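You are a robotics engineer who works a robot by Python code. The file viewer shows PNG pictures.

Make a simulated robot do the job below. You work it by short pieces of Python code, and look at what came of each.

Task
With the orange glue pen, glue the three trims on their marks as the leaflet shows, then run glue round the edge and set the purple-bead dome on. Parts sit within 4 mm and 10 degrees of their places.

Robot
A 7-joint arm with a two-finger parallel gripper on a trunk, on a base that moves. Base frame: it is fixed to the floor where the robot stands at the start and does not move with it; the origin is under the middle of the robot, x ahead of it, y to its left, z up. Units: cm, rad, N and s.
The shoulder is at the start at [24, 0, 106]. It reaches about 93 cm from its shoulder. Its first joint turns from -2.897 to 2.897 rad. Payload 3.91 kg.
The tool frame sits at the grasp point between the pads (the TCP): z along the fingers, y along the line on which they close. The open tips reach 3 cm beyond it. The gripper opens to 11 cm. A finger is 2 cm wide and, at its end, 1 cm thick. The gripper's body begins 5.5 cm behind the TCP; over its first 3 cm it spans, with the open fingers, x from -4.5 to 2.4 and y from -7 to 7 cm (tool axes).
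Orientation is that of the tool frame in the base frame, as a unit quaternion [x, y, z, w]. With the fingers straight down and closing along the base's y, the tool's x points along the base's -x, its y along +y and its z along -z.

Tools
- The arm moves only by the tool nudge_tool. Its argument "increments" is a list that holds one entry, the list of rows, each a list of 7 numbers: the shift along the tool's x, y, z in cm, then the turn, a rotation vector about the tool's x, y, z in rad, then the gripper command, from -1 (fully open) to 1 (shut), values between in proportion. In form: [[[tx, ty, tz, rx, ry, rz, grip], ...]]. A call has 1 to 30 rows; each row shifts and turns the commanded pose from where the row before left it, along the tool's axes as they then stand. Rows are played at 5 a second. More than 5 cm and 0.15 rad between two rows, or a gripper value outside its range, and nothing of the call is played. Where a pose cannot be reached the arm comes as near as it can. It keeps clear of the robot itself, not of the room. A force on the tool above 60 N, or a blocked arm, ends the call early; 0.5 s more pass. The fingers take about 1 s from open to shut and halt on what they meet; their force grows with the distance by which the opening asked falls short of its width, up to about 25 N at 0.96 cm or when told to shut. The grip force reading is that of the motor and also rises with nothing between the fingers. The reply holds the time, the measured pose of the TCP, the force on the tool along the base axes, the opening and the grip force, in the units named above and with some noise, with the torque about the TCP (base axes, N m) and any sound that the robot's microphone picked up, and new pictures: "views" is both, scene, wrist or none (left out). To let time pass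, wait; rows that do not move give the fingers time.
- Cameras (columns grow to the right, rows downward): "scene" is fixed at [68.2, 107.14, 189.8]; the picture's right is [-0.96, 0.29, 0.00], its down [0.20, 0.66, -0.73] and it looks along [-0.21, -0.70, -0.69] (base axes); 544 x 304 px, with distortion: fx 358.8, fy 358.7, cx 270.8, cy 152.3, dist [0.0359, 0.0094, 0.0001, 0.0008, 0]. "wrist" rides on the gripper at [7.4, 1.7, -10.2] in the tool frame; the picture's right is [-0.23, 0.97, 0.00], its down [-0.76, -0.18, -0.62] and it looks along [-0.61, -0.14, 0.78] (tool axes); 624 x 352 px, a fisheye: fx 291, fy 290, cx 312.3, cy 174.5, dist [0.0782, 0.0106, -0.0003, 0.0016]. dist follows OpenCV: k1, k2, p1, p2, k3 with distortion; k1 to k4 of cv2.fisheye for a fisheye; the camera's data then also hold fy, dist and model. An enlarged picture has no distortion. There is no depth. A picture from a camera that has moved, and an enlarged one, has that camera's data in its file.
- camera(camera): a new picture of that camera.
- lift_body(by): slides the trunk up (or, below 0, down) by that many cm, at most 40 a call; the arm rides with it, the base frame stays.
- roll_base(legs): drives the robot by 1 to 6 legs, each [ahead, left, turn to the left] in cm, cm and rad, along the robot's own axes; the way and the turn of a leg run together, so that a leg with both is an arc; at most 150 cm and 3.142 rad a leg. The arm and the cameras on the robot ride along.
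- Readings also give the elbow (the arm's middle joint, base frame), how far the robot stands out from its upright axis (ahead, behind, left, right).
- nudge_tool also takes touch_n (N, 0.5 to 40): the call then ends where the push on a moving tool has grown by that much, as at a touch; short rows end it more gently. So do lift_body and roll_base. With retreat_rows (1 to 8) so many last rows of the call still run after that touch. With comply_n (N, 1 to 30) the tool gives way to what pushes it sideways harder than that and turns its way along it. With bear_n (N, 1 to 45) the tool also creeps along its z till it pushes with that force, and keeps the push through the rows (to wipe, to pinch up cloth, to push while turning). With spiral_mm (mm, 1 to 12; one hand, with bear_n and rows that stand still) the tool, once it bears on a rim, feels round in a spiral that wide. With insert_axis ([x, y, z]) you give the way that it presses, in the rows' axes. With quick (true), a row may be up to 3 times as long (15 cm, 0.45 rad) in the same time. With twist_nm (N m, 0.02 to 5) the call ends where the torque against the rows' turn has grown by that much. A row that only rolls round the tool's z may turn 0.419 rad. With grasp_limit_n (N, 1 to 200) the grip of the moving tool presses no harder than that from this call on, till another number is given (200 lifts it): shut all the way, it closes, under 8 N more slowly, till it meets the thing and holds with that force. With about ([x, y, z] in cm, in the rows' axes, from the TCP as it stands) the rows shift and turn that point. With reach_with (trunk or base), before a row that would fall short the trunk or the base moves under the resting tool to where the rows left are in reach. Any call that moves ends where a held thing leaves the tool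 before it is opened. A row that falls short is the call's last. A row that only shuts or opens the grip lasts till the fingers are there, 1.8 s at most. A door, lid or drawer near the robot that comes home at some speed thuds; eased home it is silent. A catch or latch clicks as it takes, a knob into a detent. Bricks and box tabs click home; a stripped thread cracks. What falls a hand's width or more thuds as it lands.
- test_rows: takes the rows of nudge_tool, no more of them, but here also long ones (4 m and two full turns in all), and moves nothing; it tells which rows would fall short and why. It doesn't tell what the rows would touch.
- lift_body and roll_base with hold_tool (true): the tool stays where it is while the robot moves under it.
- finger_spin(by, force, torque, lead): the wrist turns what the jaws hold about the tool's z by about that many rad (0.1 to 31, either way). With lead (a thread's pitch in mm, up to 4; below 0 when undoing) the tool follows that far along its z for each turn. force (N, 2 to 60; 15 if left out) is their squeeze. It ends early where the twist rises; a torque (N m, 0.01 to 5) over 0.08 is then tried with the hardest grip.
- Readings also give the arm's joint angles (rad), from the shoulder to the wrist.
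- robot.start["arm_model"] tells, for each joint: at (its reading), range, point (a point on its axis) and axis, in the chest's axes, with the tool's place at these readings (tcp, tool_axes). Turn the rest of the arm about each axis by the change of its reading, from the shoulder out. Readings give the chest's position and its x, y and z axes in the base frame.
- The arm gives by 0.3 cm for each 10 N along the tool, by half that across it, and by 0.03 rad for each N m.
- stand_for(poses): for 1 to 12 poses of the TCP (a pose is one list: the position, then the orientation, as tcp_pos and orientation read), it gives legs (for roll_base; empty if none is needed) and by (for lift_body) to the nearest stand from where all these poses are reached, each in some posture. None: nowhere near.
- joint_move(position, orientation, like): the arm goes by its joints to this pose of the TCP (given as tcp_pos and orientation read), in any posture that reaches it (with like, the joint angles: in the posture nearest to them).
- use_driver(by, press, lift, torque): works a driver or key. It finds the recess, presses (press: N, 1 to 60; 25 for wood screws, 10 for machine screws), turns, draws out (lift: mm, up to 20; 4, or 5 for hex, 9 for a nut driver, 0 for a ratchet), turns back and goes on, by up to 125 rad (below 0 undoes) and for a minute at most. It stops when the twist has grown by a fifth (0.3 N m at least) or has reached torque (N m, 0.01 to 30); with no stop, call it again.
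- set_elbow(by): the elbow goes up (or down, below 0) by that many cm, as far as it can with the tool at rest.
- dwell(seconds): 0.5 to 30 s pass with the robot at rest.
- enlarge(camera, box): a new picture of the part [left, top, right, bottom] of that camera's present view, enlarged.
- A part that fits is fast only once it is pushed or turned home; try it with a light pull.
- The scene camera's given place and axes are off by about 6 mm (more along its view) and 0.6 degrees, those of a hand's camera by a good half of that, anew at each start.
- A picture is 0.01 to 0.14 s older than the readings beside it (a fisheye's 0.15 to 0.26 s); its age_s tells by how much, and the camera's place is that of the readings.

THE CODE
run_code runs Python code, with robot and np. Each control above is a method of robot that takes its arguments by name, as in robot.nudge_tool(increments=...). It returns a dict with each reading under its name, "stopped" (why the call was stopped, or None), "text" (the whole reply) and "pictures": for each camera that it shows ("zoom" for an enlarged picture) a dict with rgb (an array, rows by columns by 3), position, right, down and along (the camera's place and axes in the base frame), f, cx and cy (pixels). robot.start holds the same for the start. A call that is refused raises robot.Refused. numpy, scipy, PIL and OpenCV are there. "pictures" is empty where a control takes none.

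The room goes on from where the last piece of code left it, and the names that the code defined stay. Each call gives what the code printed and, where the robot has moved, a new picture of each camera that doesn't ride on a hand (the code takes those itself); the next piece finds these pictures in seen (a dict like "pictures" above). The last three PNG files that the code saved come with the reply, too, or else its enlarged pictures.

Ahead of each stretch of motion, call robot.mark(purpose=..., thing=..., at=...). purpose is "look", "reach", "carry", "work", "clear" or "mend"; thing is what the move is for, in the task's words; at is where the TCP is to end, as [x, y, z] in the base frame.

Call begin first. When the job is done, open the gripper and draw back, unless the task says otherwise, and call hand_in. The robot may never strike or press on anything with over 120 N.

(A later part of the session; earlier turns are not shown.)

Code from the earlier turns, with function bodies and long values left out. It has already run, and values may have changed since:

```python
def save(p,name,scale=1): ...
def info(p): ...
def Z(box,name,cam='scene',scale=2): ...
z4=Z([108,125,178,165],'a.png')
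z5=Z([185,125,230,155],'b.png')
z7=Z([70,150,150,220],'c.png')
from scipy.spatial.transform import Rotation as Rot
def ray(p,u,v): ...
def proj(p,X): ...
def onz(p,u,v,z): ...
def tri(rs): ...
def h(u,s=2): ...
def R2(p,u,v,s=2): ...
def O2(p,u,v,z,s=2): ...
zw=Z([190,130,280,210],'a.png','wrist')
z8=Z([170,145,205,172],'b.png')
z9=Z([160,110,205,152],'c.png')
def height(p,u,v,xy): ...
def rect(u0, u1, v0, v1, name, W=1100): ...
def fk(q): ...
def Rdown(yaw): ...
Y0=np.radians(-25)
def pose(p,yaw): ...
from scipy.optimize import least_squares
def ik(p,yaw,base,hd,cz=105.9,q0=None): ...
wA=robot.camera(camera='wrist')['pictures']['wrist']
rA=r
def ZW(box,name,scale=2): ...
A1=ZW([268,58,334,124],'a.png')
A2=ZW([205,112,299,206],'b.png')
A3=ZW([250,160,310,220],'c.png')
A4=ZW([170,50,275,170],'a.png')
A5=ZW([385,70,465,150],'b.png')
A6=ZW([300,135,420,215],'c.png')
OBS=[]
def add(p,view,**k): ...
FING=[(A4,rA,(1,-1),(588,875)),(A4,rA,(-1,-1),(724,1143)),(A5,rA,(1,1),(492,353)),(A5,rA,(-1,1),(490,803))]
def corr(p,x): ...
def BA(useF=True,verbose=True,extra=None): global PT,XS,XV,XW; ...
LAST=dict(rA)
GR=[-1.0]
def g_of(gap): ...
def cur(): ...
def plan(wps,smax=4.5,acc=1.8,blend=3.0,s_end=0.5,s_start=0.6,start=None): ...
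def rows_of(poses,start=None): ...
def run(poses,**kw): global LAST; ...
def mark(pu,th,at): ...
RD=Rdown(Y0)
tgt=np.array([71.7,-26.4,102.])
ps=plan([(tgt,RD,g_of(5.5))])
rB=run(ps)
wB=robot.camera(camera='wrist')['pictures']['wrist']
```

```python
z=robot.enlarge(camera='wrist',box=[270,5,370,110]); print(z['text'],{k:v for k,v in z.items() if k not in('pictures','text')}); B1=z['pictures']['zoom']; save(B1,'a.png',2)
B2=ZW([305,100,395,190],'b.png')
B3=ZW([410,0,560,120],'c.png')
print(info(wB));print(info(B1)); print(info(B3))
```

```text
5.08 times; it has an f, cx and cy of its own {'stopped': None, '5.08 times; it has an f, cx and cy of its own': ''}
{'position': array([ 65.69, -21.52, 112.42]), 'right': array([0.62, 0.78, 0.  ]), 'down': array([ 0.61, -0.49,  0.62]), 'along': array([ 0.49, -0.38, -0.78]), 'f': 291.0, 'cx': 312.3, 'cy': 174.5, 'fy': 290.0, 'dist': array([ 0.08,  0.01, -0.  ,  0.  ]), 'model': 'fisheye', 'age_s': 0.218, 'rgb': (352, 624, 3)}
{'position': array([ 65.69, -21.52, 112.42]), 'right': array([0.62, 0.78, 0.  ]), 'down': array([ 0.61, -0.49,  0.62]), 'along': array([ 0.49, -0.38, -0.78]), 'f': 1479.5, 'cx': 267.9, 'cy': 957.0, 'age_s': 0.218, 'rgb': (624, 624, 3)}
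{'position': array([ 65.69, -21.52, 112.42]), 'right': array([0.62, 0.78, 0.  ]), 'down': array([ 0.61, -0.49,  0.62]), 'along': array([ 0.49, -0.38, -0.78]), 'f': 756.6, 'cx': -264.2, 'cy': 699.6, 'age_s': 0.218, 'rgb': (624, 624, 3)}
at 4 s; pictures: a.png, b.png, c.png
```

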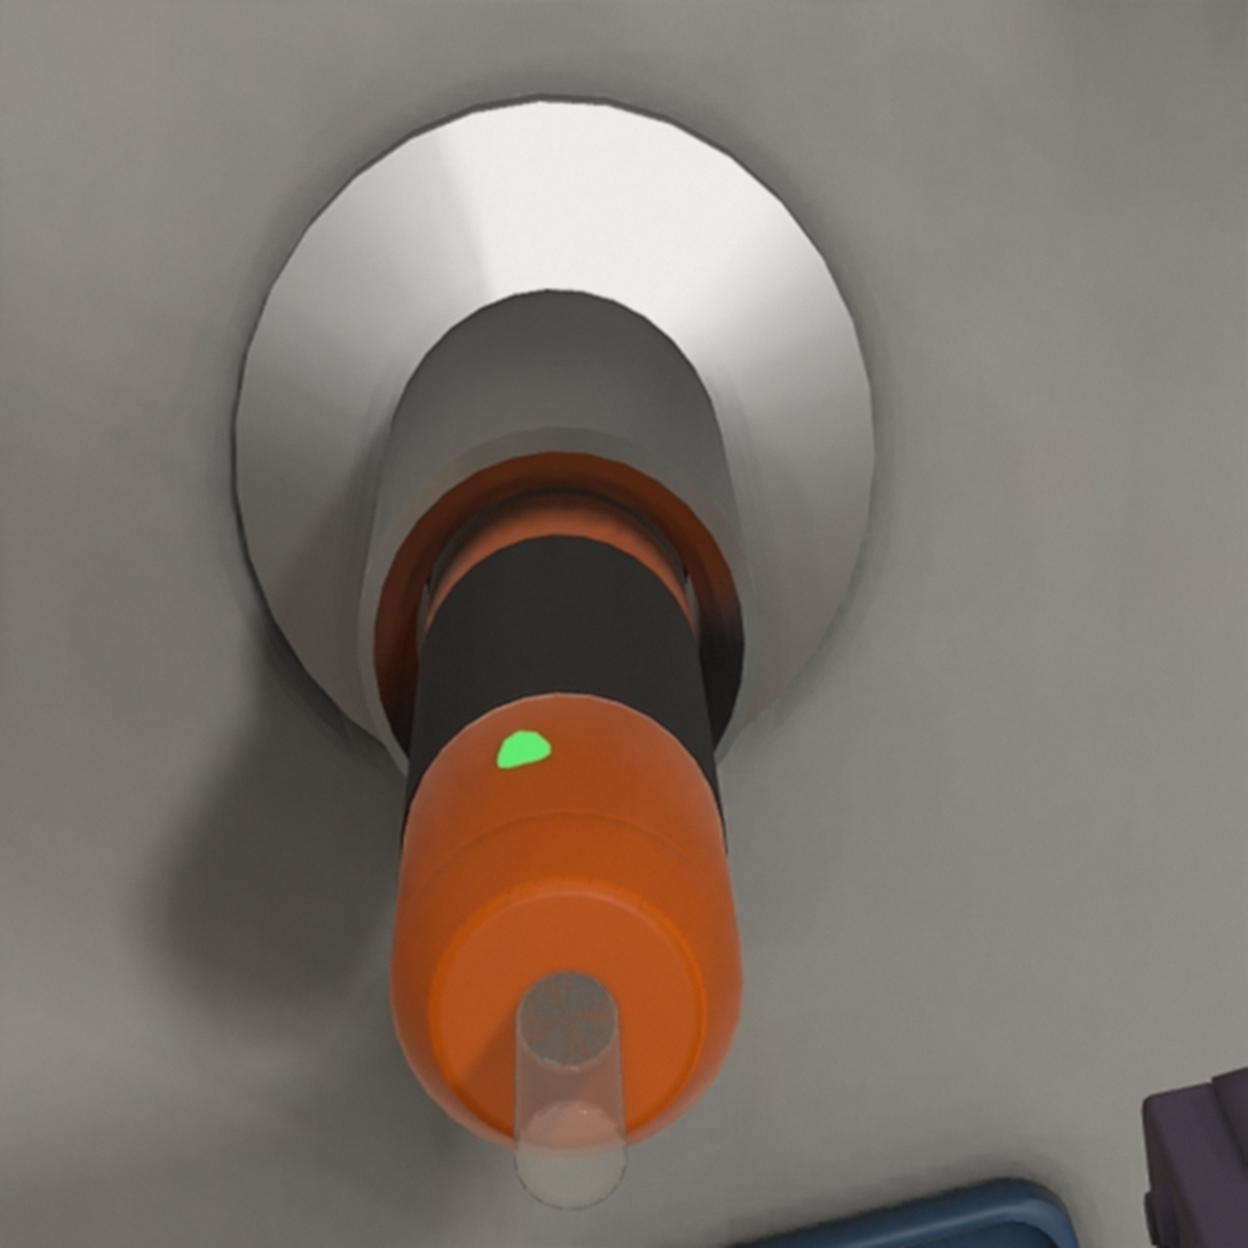

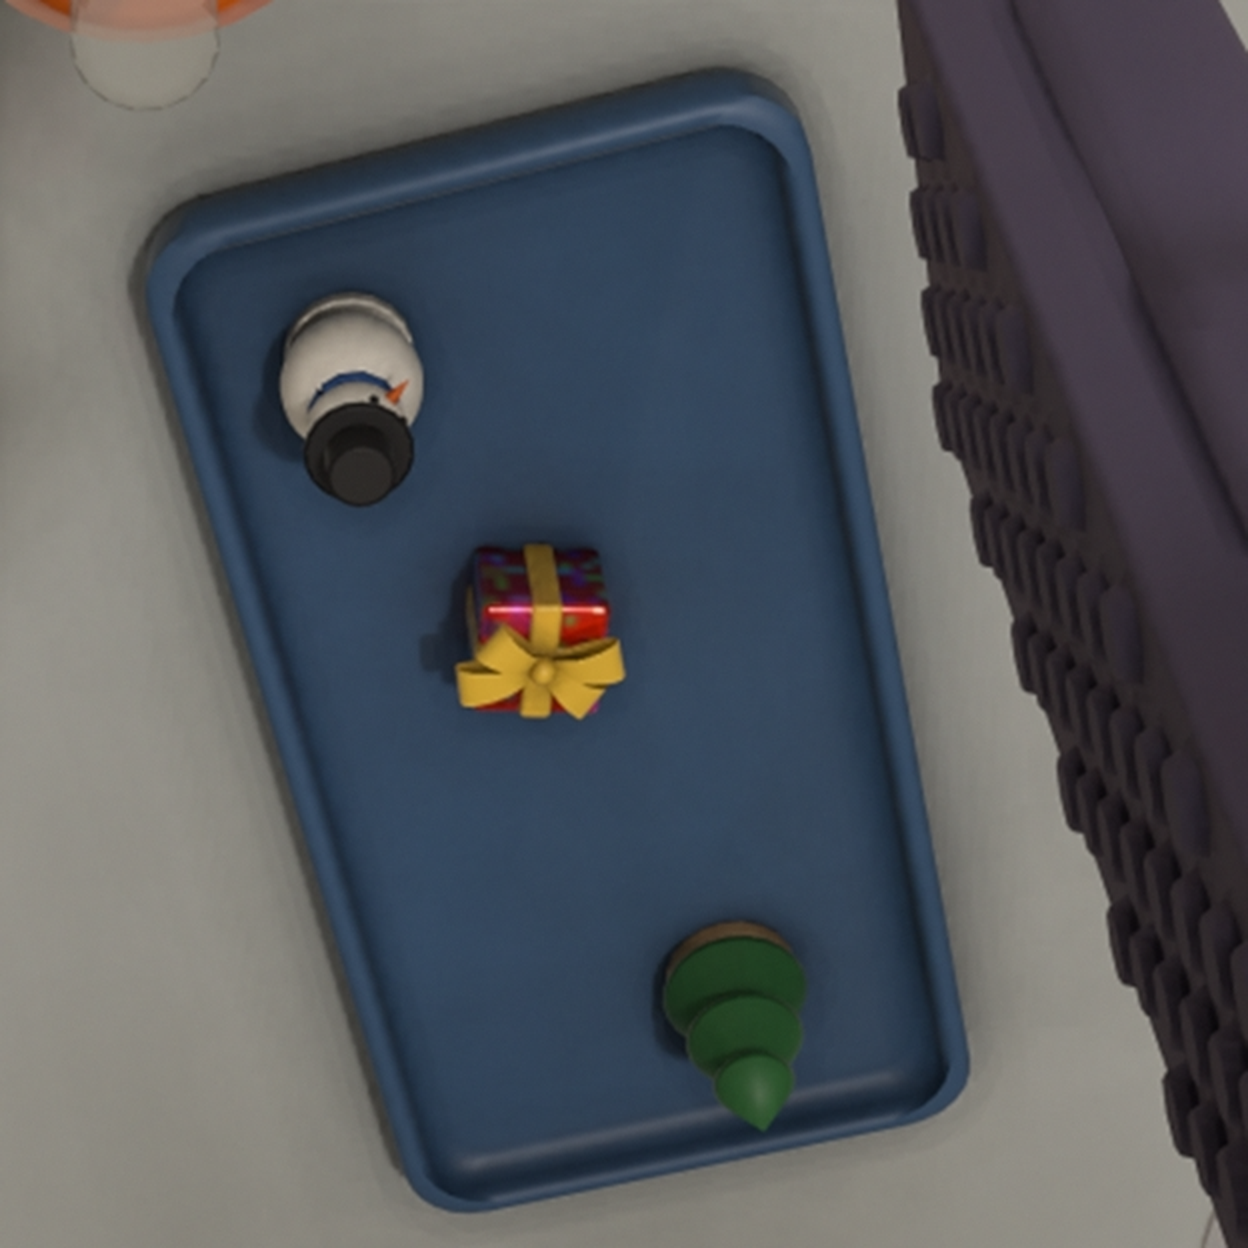

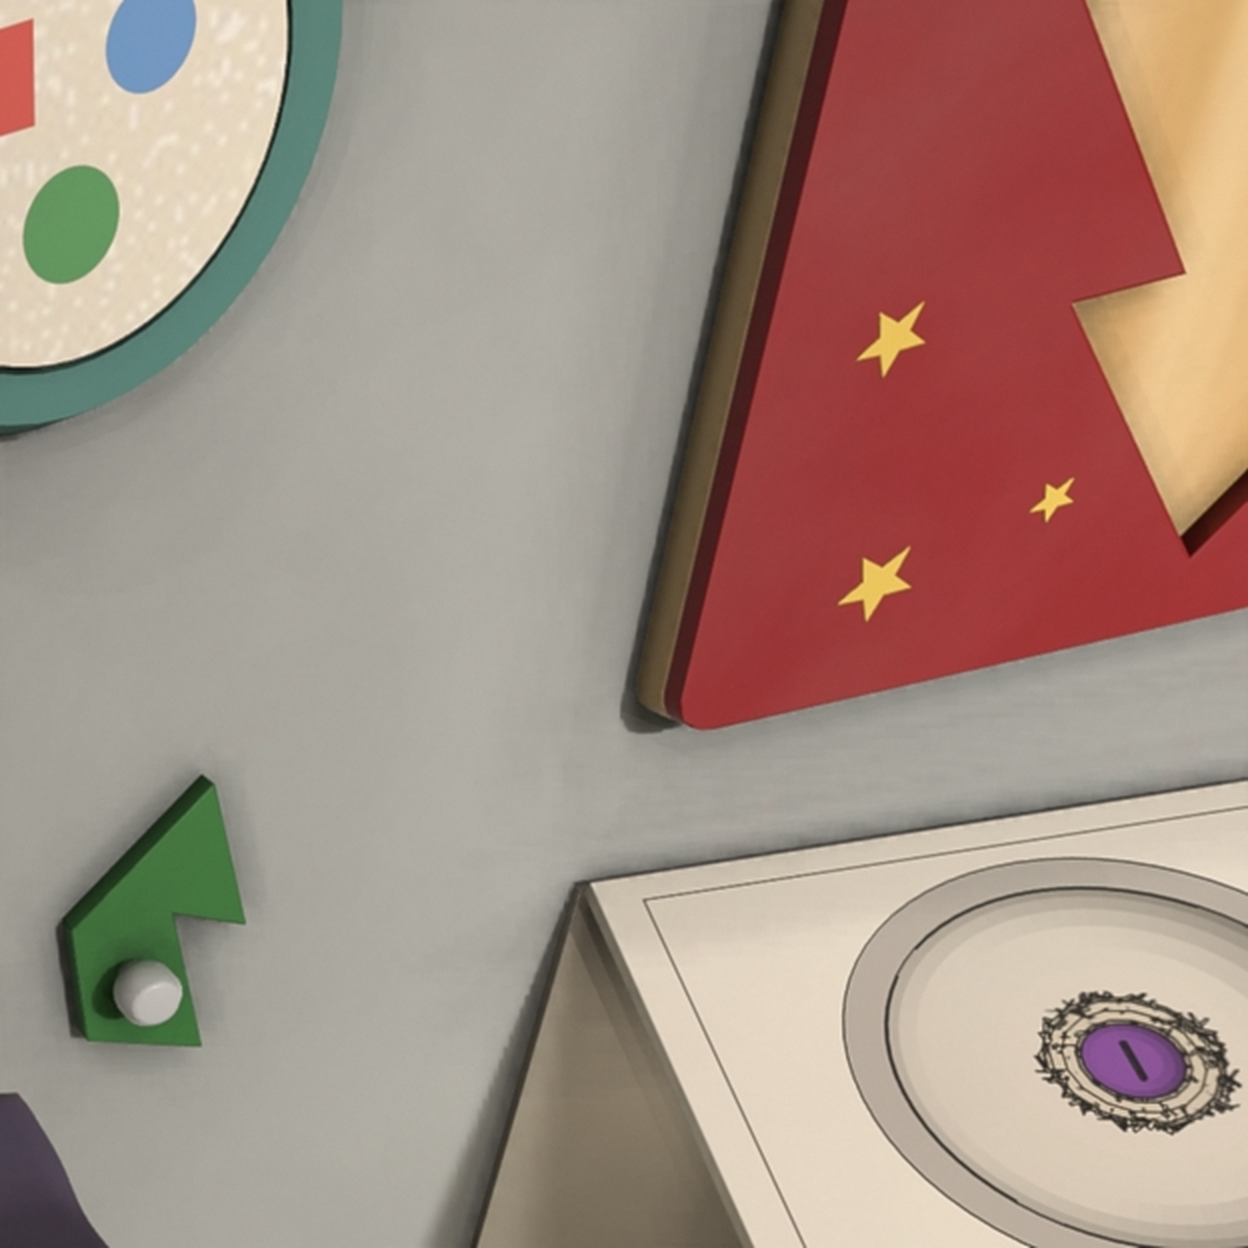

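```python
add(B1,'B',ptop=(568,1018),stick=(571,1154))
add(B2,'B',hat=(361,475),tip=(764,1131),knot=(542,672))
add(A3,'A',knot=(576,707))
add(B3,'B',g=(71,224),r3=(33,19),r4=(34,125),s1=(876,584),s2=(1053,500),s3=(892,339),lf=(644,900),p1=(201,1047),p2=(246,924),p3=(214,784))
BA()
def W(p,view=None): return corr(p,XW+(XV[view] if view in XV else 0))
def Sx(p): return corr(p,XS)
TZ=PT['c1'][2]; DZ=PT['g'][2]
def circ(P):
    P=np.array(P)[:,:2]; A=np.c_[2*P,np.ones(len(P))]; s=np.linalg.lstsq(A,(P**2).sum(1),rcond=None)[0]; return s[:2],np.sqrt(s[2]+s[:2]@s[:2])
a=W(A1,'A'); print('disc',circ([O2(a,*uv,DZ) for uv in [(280,690),(620,1022),(961,705),(610,369),(378,466),(860,463),(862,930),(380,926)]]))
b=W(B1,'B')
print('foot',circ([O2(b,*uv,TZ+.5) for uv in [(236,440),(555,100),(874,450),(330,205),(780,205),(270,610),(840,610)]]))
for zz in (84.6,85.0): print('cup in',circ([O2(b,*uv,zz) for uv in [(374,645),(558,452),(744,650),(428,510),(690,510),(405,765),(717,760)]]))
print('pen dia',np.linalg.norm(O2(b,392,985,92.8)-O2(b,743,985,92.8)))
s9=Sx(z9)
for n,uv in dict(cupL=(459,301),cupR=(574,285),blackbot=(510,270),bl=(447,168),br=(525,153),foot=(551,457)).items(): print(n,height(s9,*uv,PT['ptop']))
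```

```text
XW [-0.27  0.35 -0.07] [-0.08 -0.12  0.25] sd [0.04 0.07 0.16] [0.15 0.11 0.13]
XS [0.02 0.2  0.74] [ 0.49 -0.2   0.03] fing [-0.05  0.04  0.01]
rms 0.3574473264984725 []
b [ 70.93 -12.01  79.99] [0.11 0.07 0.19]
c1 [ 55.93 -28.73  77.9 ] [0.1  0.11 0.2 ]
c2 [ 63.19 -32.04  77.9 ] [0.1  0.11 0.2 ]
c3 [ 68.73 -19.82  77.9 ] [0.11 0.09 0.2 ]
c4 [ 61.47 -16.48  77.9 ] [0.1  0.08 0.2 ]
g [ 72.38 -14.05  79.99] [0.11 0.07 0.19]
hat [ 81.82 -31.5   80.73] [0.12 0.1  0.23]
knot [ 85.38 -31.75  79.62] [0.15 0.11 0.26]
led [ 70.63 -25.84  91.84] [0.1  0.13 0.22]
lf [91.84 -8.9  79.06] [0.15 0.09 0.22]
p1 [ 89.39 -18.04  78.58] [0.14 0.09 0.22]
p2 [ 87.05 -16.05  78.62] [0.13 0.09 0.21]
p3 [ 83.56 -15.41  78.53] [0.13 0.09 0.21]
ptop [ 71.74 -26.37  93.64] [0.08 0.07 0.2 ]
r1 [ 70.24 -15.2   79.99] [0.11 0.07 0.19]
r2 [ 69.01 -14.63  79.99] [0.1  0.07 0.19]
r3 [ 69.57 -13.4   79.99] [0.1  0.07 0.19]
r4 [ 70.79 -13.96  79.99] [0.11 0.07 0.19]
s1 [87.57 -3.95 79.51] [0.14 0.09 0.2 ]
s2 [88.01 -1.09 79.51] [0.14 0.09 0.2 ]
s3 [83.24 -3.05 79.51] [0.13 0.08 0.2 ]
s4 [88.44  9.67 79.51] [0.16 0.1  0.2 ]
stick [ 71.74 -26.38  95.75] [0.08 0.07 0.19]
tip [ 90.72 -32.76  81.09] [0.14 0.11 0.23]
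disc (array([ 71.08, -13.44]), np.float64(3.3996753588400948))
foot (array([ 71.8 , -26.39]), np.float64(3.403816796215063))
cup in (array([ 71.92, -26.49]), np.float64(1.6981424917498233))
cup in (array([ 71.83, -26.43]), np.float64(1.6739479095822374))
pen dia 2.409436053695587
cupL [ 73.45 -26.3   85.26]
cupR [ 69.94 -26.4   85.  ]
blackbot [ 71.74 -26.37  86.04]
bl [ 72.9  -26.33  90.34]
br [ 70.54 -26.39  90.34]
foot [ 71.77 -26.37  78.34]
at 4 s; pictures: none, as the robot has not moved
```

```python
_plan=plan
def plan(wps,**k):
    # as before, but the grip changes in one step when its segment begins
    st=k.get('start'); g0=GR[0] if st is None else st[2]
    gs=[];g=g0
    for w in wps:
        g=w[2] if w[2] is not None else g; gs.append(g)
    k2=dict(k); p0,R0=cur() if st is None else st[:2]; k2['start']=(p0,R0,0.)
    ps=_plan([(w[0],w[1],float(i+1)) for i,w in enumerate(wps)],**k2)
    return [(p,R,gs[int(np.clip(np.ceil(s-1e-6)-1,0,len(gs)-1))]) for p,R,s in ps]
PEN=np.array([71.75,-26.38,91.1])
mark('reach','orange glue pen',PEN)
r=run(plan([(PEN,RD,None)],smax=3.5)); rC=r
wC=robot.camera(camera='wrist')['pictures']['wrist']; save(wC,'a.png',2)
zz=Z([150,85,215,150],'b.png')
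```

```text
[5 rows] t 4.2->5.7 pos [ 71.89 -26.46  90.99] err [ 0.14 -0.08 -0.11] rerr [ 0.04 -0.36 -0.18] F [-0.4, 0.3, -0.1] gap 5.48 gf 0.0 stop None
at 6 s; pictures: scene, a.png, b.png
```

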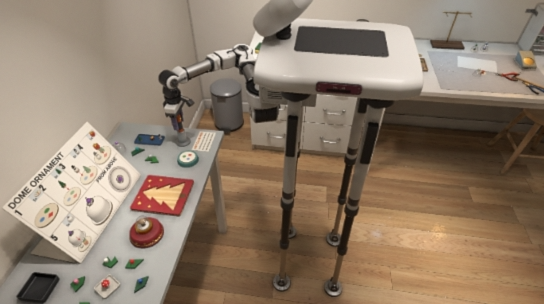

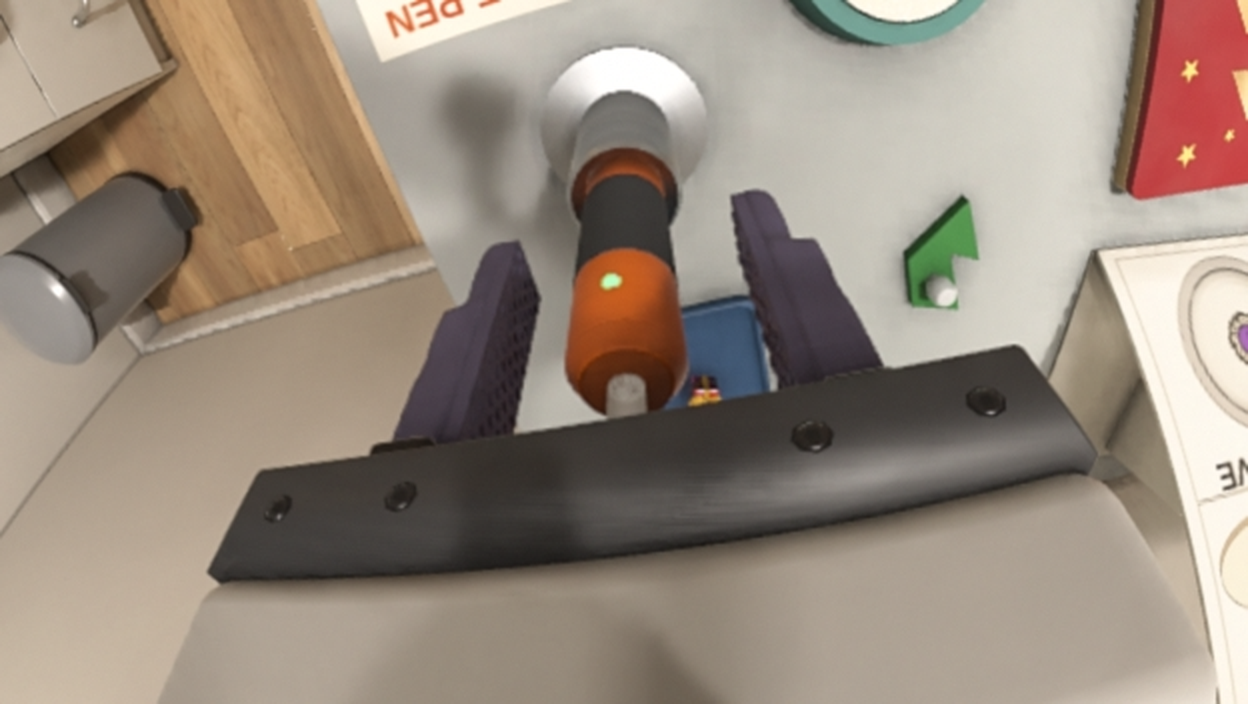

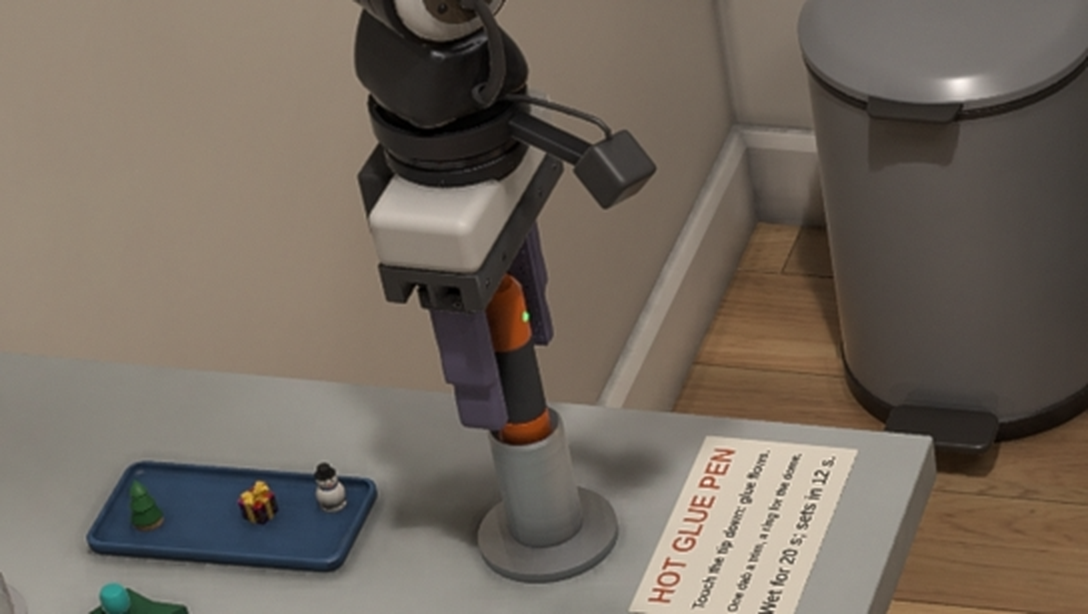

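```python
C1=ZW([245,90,395,215],'a.png')
C2=ZW([440,20,620,170],'b.png')
C3=ZW([170,0,480,60],'c.png')
print(info(C1)); print(rC['text'])
```

```text
{'position': array([ 65.76, -21.46, 101.36]), 'right': array([0.62, 0.78, 0.  ]), 'down': array([ 0.61, -0.49,  0.63]), 'along': array([ 0.49, -0.39, -0.78]), 'f': 1162.9, 'cx': 278.8, 'cy': 405.4, 'age_s': 0.233, 'rgb': (624, 624, 3)}
time_s: 5.7
tcp_pos: [71.89, -26.46, 90.99]
orientation: [0.218, 0.976, 0.001, 0.003]
force: [-0.4, 0.3, -0.1]
moment: [-0.03, -0.01, 0.02]
finger_gap: 5.48
finger_force: 0.0
joint angles: [1.23, 1.67, -1.466, 2.143, -1.433, 1.599, -2.215]
elbow: [38.44, -40.02, 109.77]
joints allow a turn about the tool's z of: [5.061, -0.698]
trunk travel left (down, up): [-57.5, 10.7]
robot x, y, heading: [16.46, 5.87, -0.434]
stands out: [69.0, 34.0, 34.0, 39.4]
chest position: [29.13, 0.05, 105.9]
chest axes: [[0.9079, -0.4193, 0.0], [0.4193, 0.9079, 0.0], [0.0, 0.0, 1.0]]
at 6 s; pictures: a.png, b.png, c.png
```

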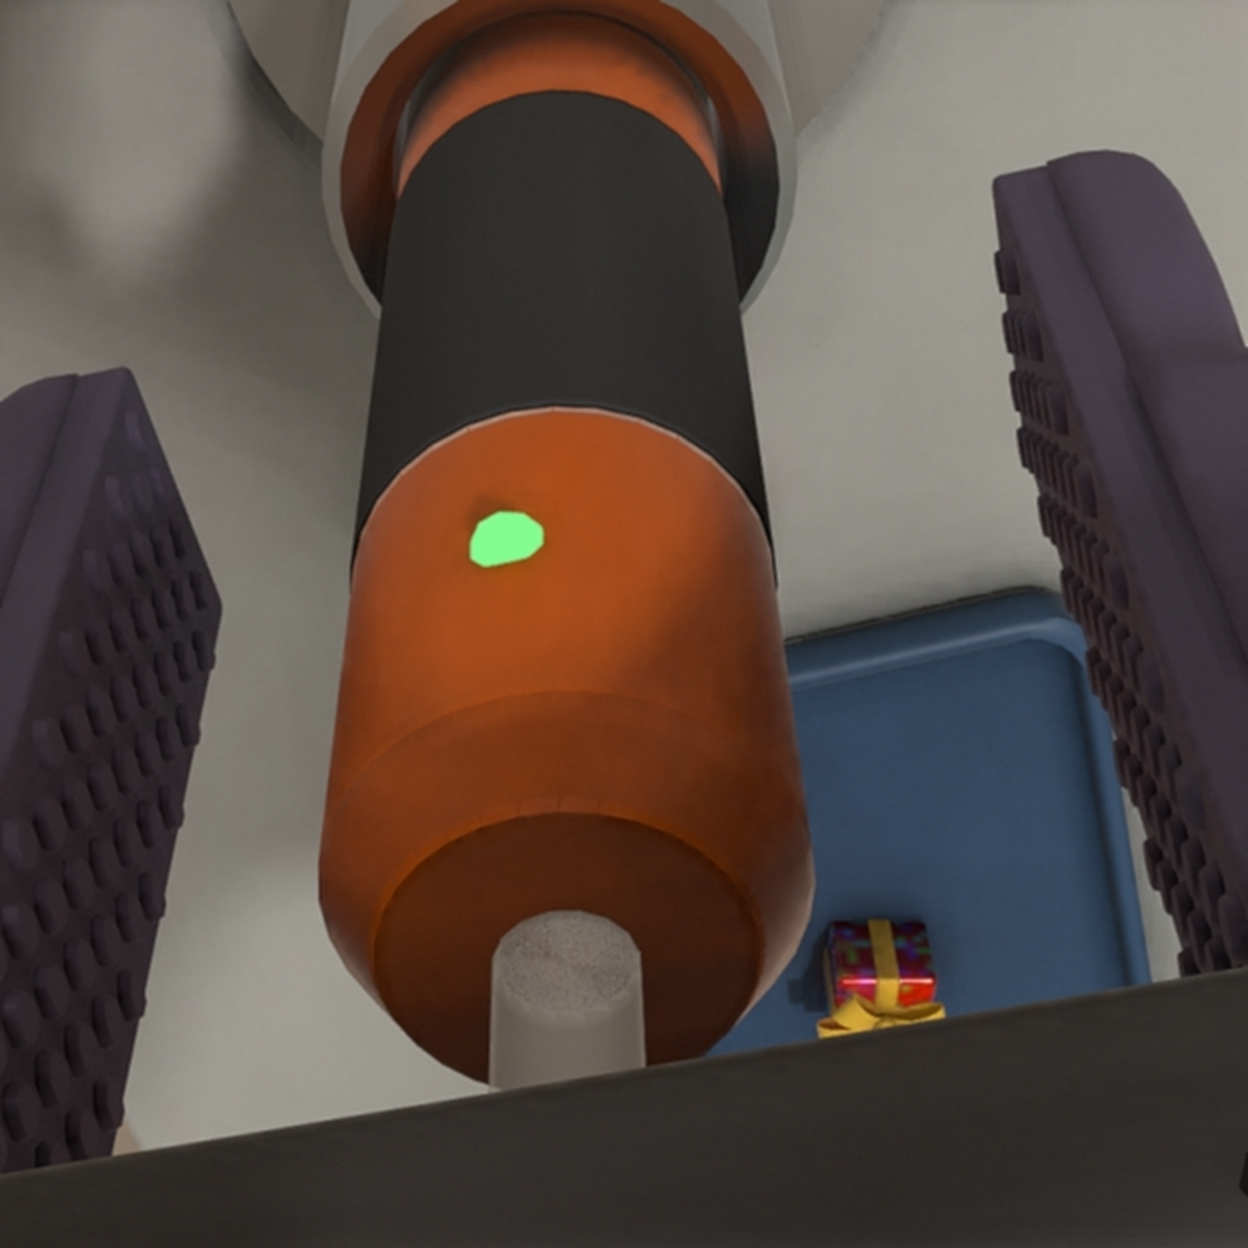

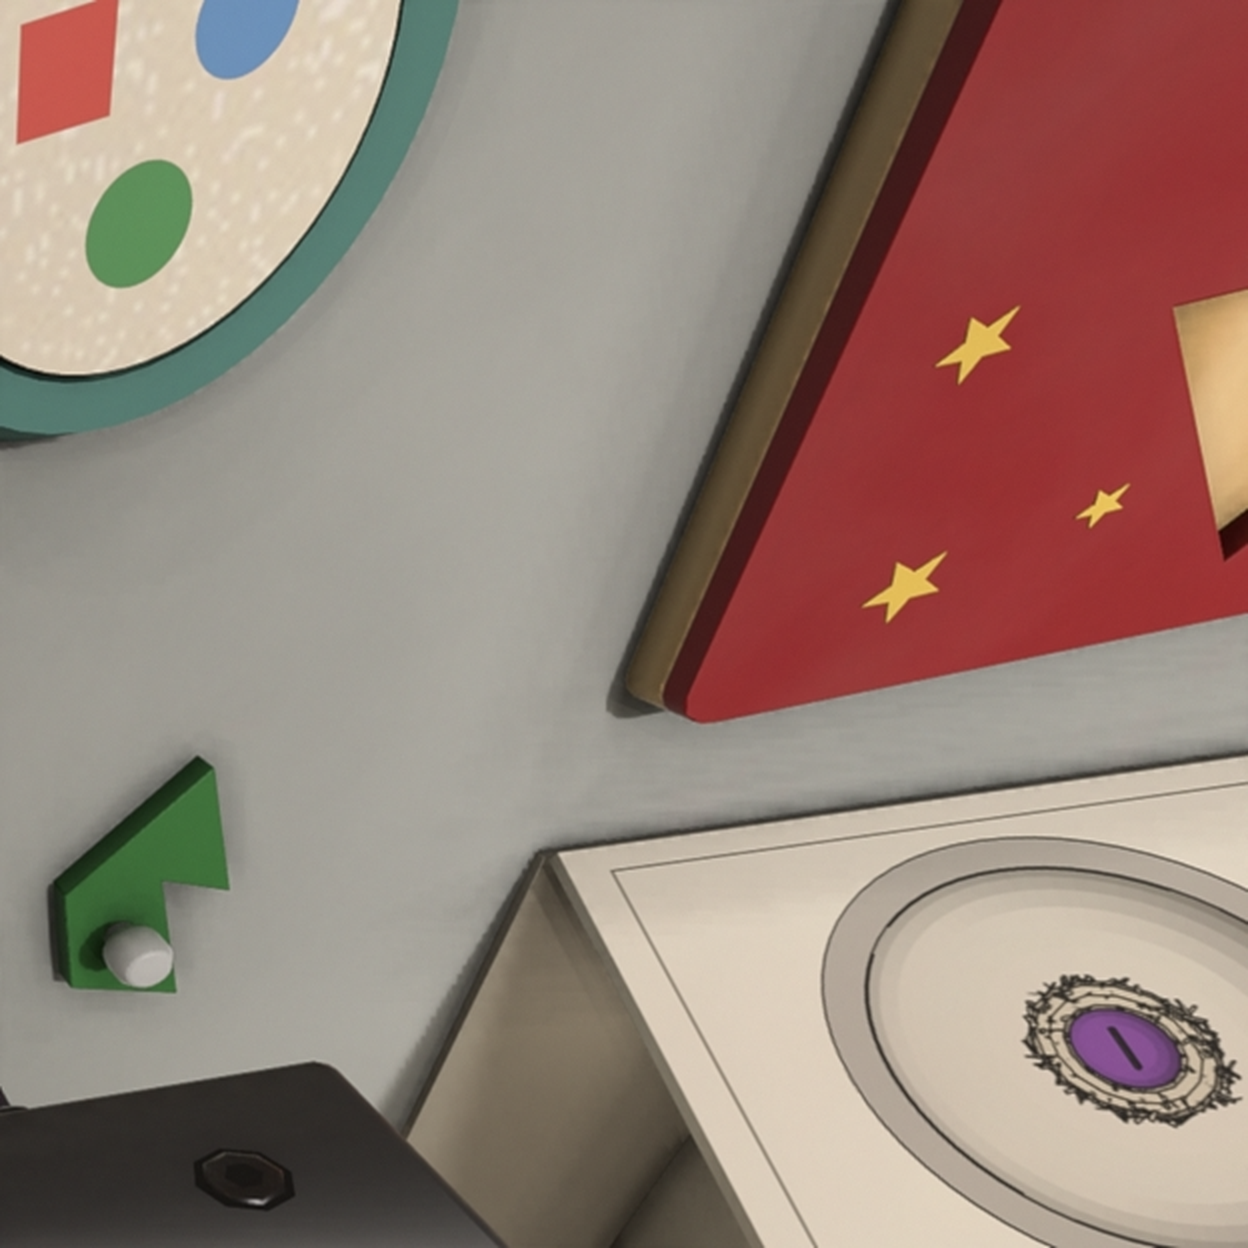

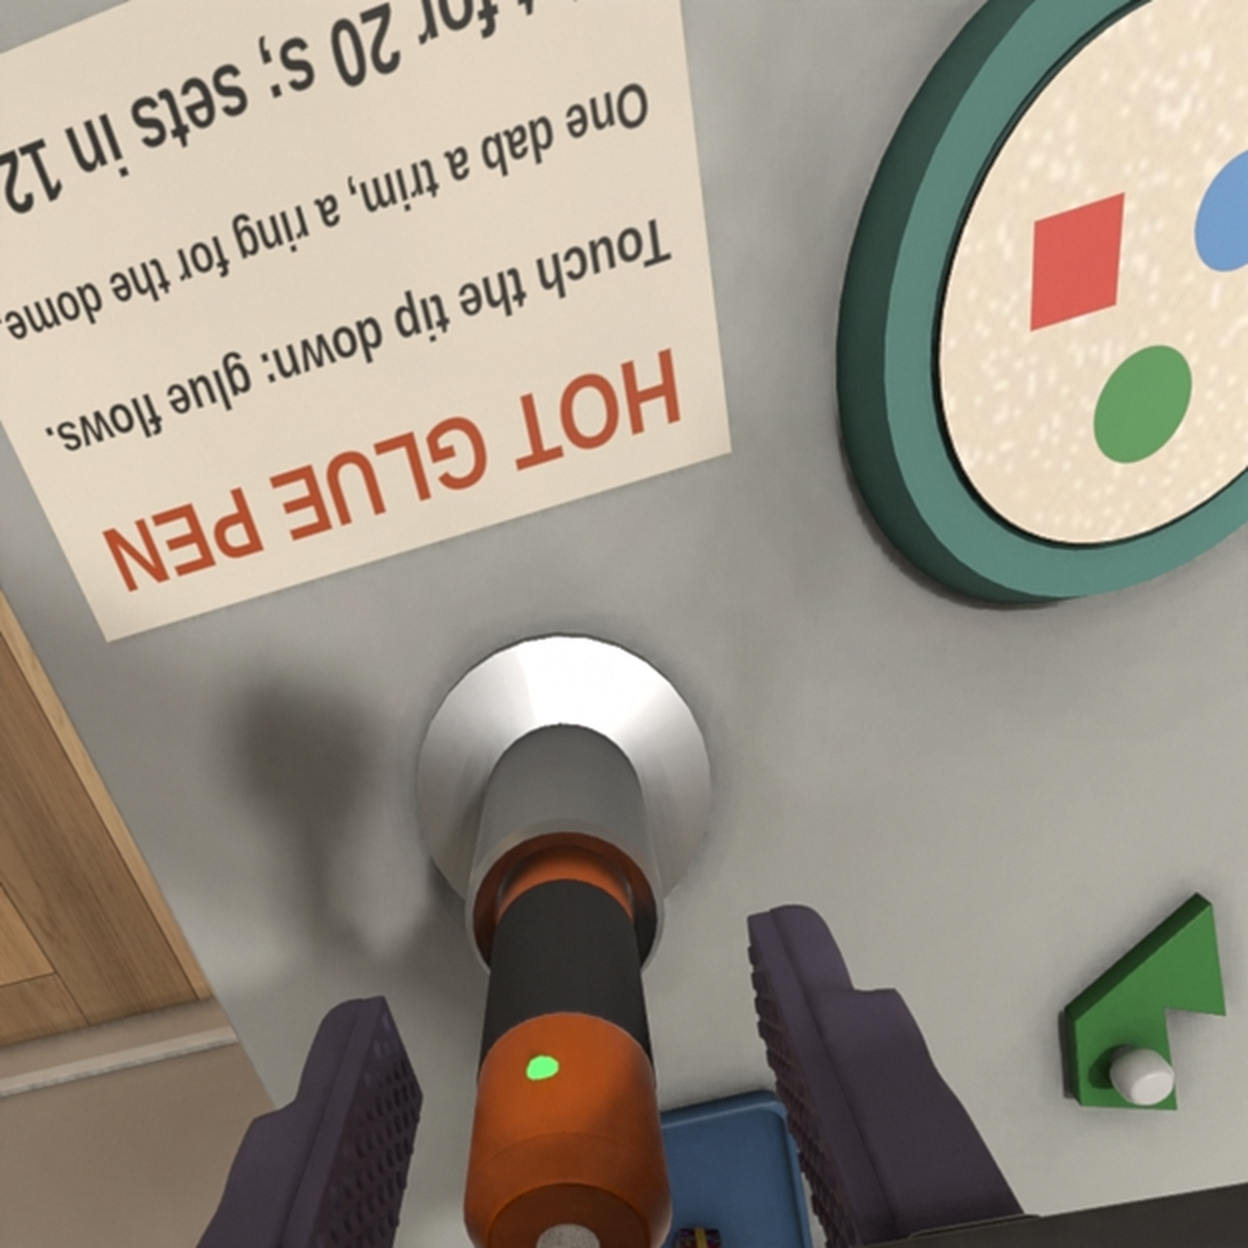

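```python
add(C1,'C',ptop=(568,964))
add(C2,'C',g=(139,223),r1=(17,144),r2=(22,25),r4=(109,116),s1=(906,587),s2=(1103,505),s3=(978,344),lf=(612,871),p1=(176,993),p2=(230,890),p3=(212,767))
add(C3,'C',c2=(108,642),c3=(731,451),r1=(1031,330),r2=(1035,221),r3=(1125,192),r4=(1115,304),g=(1143,404))
FING+=[(C1,rC,(1,-1),(127,366)),(C1,rC,(-1,-1),(222,607)),(C1,rC,(1,1),(993,177))]
BA()
p,R=cur(); print('pen in tool',R.inv().apply(PT['ptop']-p))
```

```text
XW [-0.23  0.48 -0.24] [ 0.18 -0.22  0.01] sd [0.03 0.07 0.15] [0.11 0.08 0.12]
XS [-0.23  0.15  1.01] [ 0.62 -0.05 -0.25] fing [-0.03  0.11  0.02]
rms 0.3604112344799611 []
b [ 70.64 -11.96  80.29] [0.08 0.05 0.16]
c1 [ 55.71 -28.68  78.26] [0.08 0.09 0.17]
c2 [ 62.94 -31.93  78.26] [0.07 0.08 0.17]
c3 [ 68.45 -19.72  78.26] [0.08 0.06 0.17]
c4 [ 61.21 -16.43  78.26] [0.08 0.06 0.17]
g [ 72.09 -13.98  80.29] [0.08 0.05 0.16]
hat [ 81.53 -31.35  80.98] [0.09 0.08 0.19]
knot [ 85.07 -31.6   79.86] [0.11 0.09 0.21]
led [ 70.44 -25.73  92.12] [0.08 0.12 0.2 ]
lf [91.49 -8.82 79.23] [0.11 0.07 0.18]
p1 [ 89.04 -17.93  78.8 ] [0.11 0.07 0.18]
p2 [ 86.72 -15.95  78.84] [0.1  0.07 0.17]
p3 [ 83.24 -15.33  78.77] [0.1  0.06 0.17]
ptop [ 71.58 -26.29  93.84] [0.07 0.05 0.16]
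r1 [ 69.97 -15.13  80.29] [0.08 0.05 0.16]
r2 [ 68.74 -14.57  80.29] [0.08 0.05 0.16]
r3 [ 69.29 -13.34  80.29] [0.08 0.05 0.16]
r4 [ 70.51 -13.9   80.29] [0.08 0.05 0.16]
s1 [87.2  -3.9  79.72] [0.11 0.06 0.17]
s2 [87.64 -1.04 79.72] [0.11 0.06 0.17]
s3 [82.91 -3.   79.72] [0.1  0.06 0.17]
s4 [88.05  9.68 79.72] [0.13 0.07 0.17]
stick [ 71.59 -26.3   95.97] [0.07 0.06 0.16]
tip [ 90.4  -32.59  81.28] [0.11 0.09 0.19]
pen in tool [ 0.34  0.03 -2.86]
at 6 s; pictures: none, as the robot has not moved
```

```python
CMD=[np.array([71.95,-26.46,91.02]),Rot.from_quat(rC['orientation'])]
def meas(): return np.array(LAST['tcp_pos'],float),Rot.from_quat(LAST['orientation'])
def cur(): return CMD[0].copy(),CMD[1]
def run(poses,**kw):
    global LAST
    rows=rows_of(poses); t0=LAST['time_s']
    r=robot.nudge_tool(increments=[rows],**kw); LAST=r; GR[0]=rows[-1][6]
    p,R=meas(); e=p-poses[-1][0]
    print(f"[{len(rows)} rows] t {t0}->{r['time_s']} pos {p} err {e} rerr {np.degrees((R*poses[-1][1].inv()).as_rotvec())} F {r['force']} gap {r['finger_gap']} gf {r['finger_force']} stop {r['stopped']}", r.get('sound',''))
    if r['stopped'] or 'bear_n' in kw or 'comply_n' in kw: CMD[0],CMD[1]=p,R; print(r['text'])
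    else: CMD[0],CMD[1]=np.array(poses[-1][0]),poses[-1][1]
    return r
PEN=np.array([71.68,-26.33,91.05])
mark('reach','orange glue pen',PEN)
r=run([(PEN,RD,GR[0]),(PEN,RD,1.0)]); rG=r
G1=ZW([245,90,395,215],'a.png')
print(r['text'])
```

```text
[2 rows] t 5.7->7.2 pos [ 71.6  -26.35  91.06] err [-0.08 -0.02  0.01] rerr [-0.15  0.39  0.29] F [0.0, 0.9, -0.9] gap 2.34 gf 24.9 stop None 
time_s: 7.2
tcp_pos: [71.6, -26.35, 91.06]
orientation: [0.214, 0.977, -0.002, -0.003]
force: [0.0, 0.9, -0.9]
moment: [0.05, 0.03, 0.01]
finger_gap: 2.34
finger_force: 24.9
joint angles: [1.23, 1.674, -1.468, 2.145, -1.429, 1.607, -2.222]
elbow: [38.16, -40.24, 109.8]
joints allow a turn about the tool's z of: [4.887, -0.698]
trunk travel left (down, up): [-57.5, 10.7]
robot x, y, heading: [16.46, 5.87, -0.434]
stands out: [68.9, 34.0, 34.0, 39.4]
chest position: [29.13, 0.06, 105.9]
chest axes: [[0.9079, -0.4193, 0.0], [0.4193, 0.9079, 0.0], [0.0, 0.0, 1.0]]
at 7 s; pictures: scene, a.png
```

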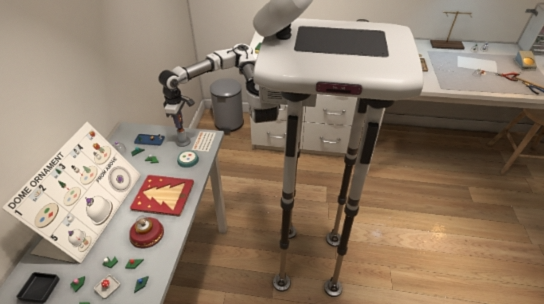

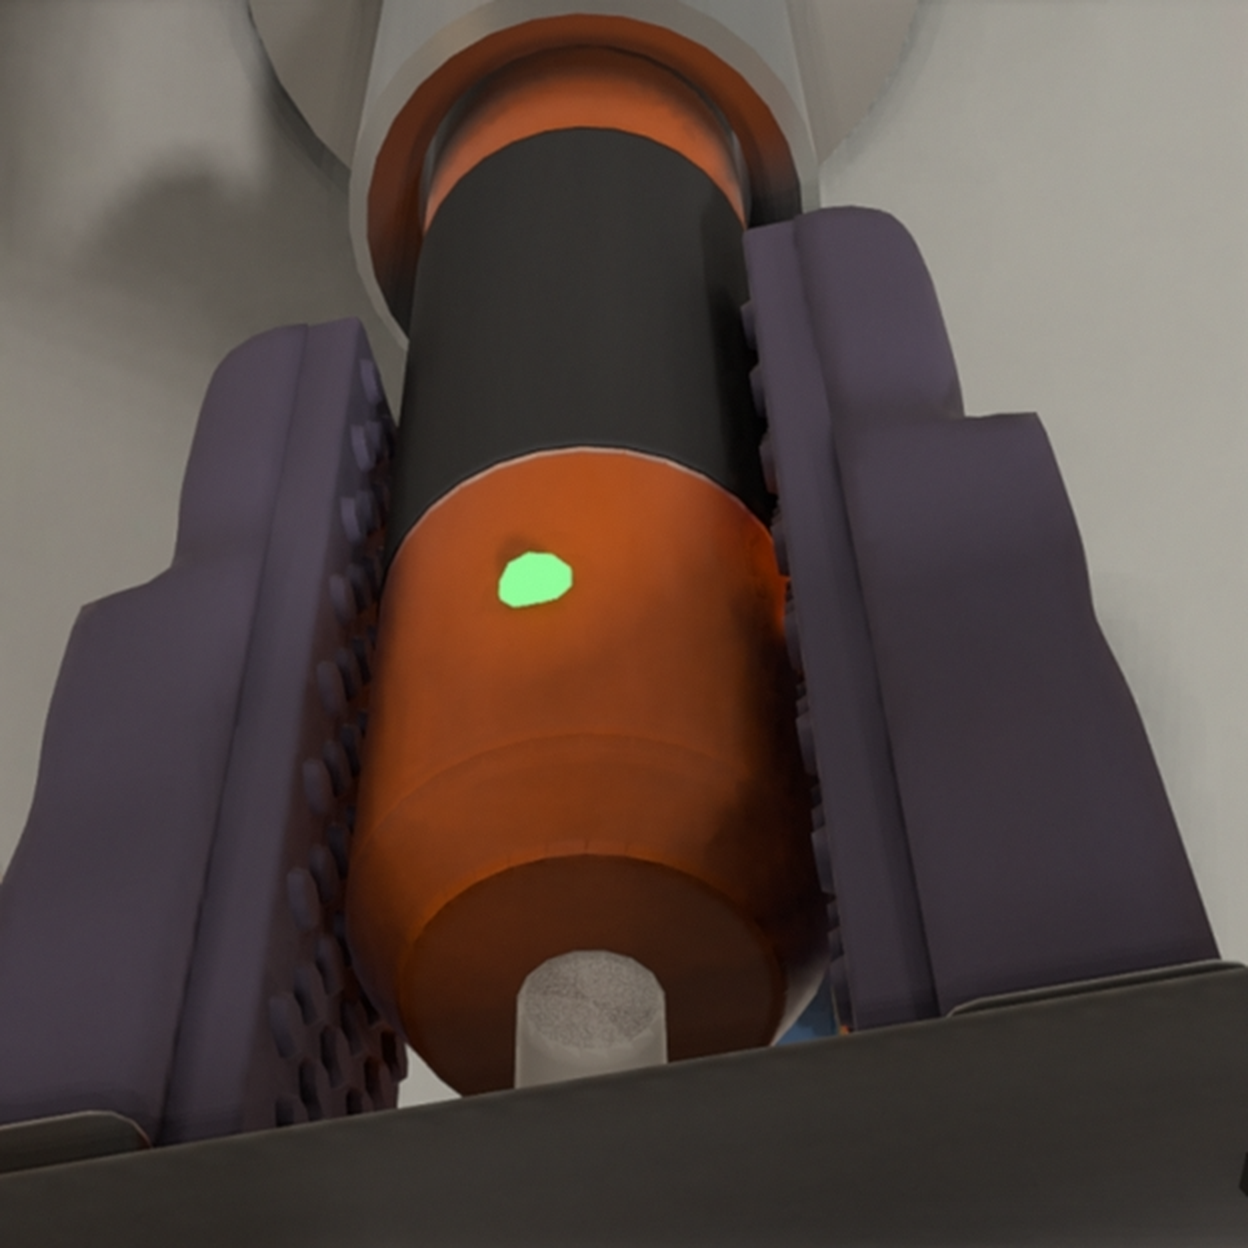

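```python
PENG=meas()[0].copy()
hov=np.array([72.1,-14.0,95.0])
mark('carry','orange glue pen',hov)
r=run(plan([(PEN+[0,0,10.3],RD,None),(hov,RD,None)],smax=3.2,blend=2.3)); rD=r
wD=robot.camera(camera='wrist')['pictures']['wrist']; save(wD,'a.png',2)
D1=ZW([255,5,375,125],'b.png')
D2=Z([160,115,215,172],'c.png')
```

```text
[9 rows] t 7.2->9.4 pos [ 71.94 -14.01  95.12] err [-0.16 -0.01  0.12] rerr [-0.4   0.32  0.29] F [-0.5, 0.1, -0.7] gap 2.34 gf 25.4 stop None
at 9 s; pictures: scene, a.png, b.png, c.png
```

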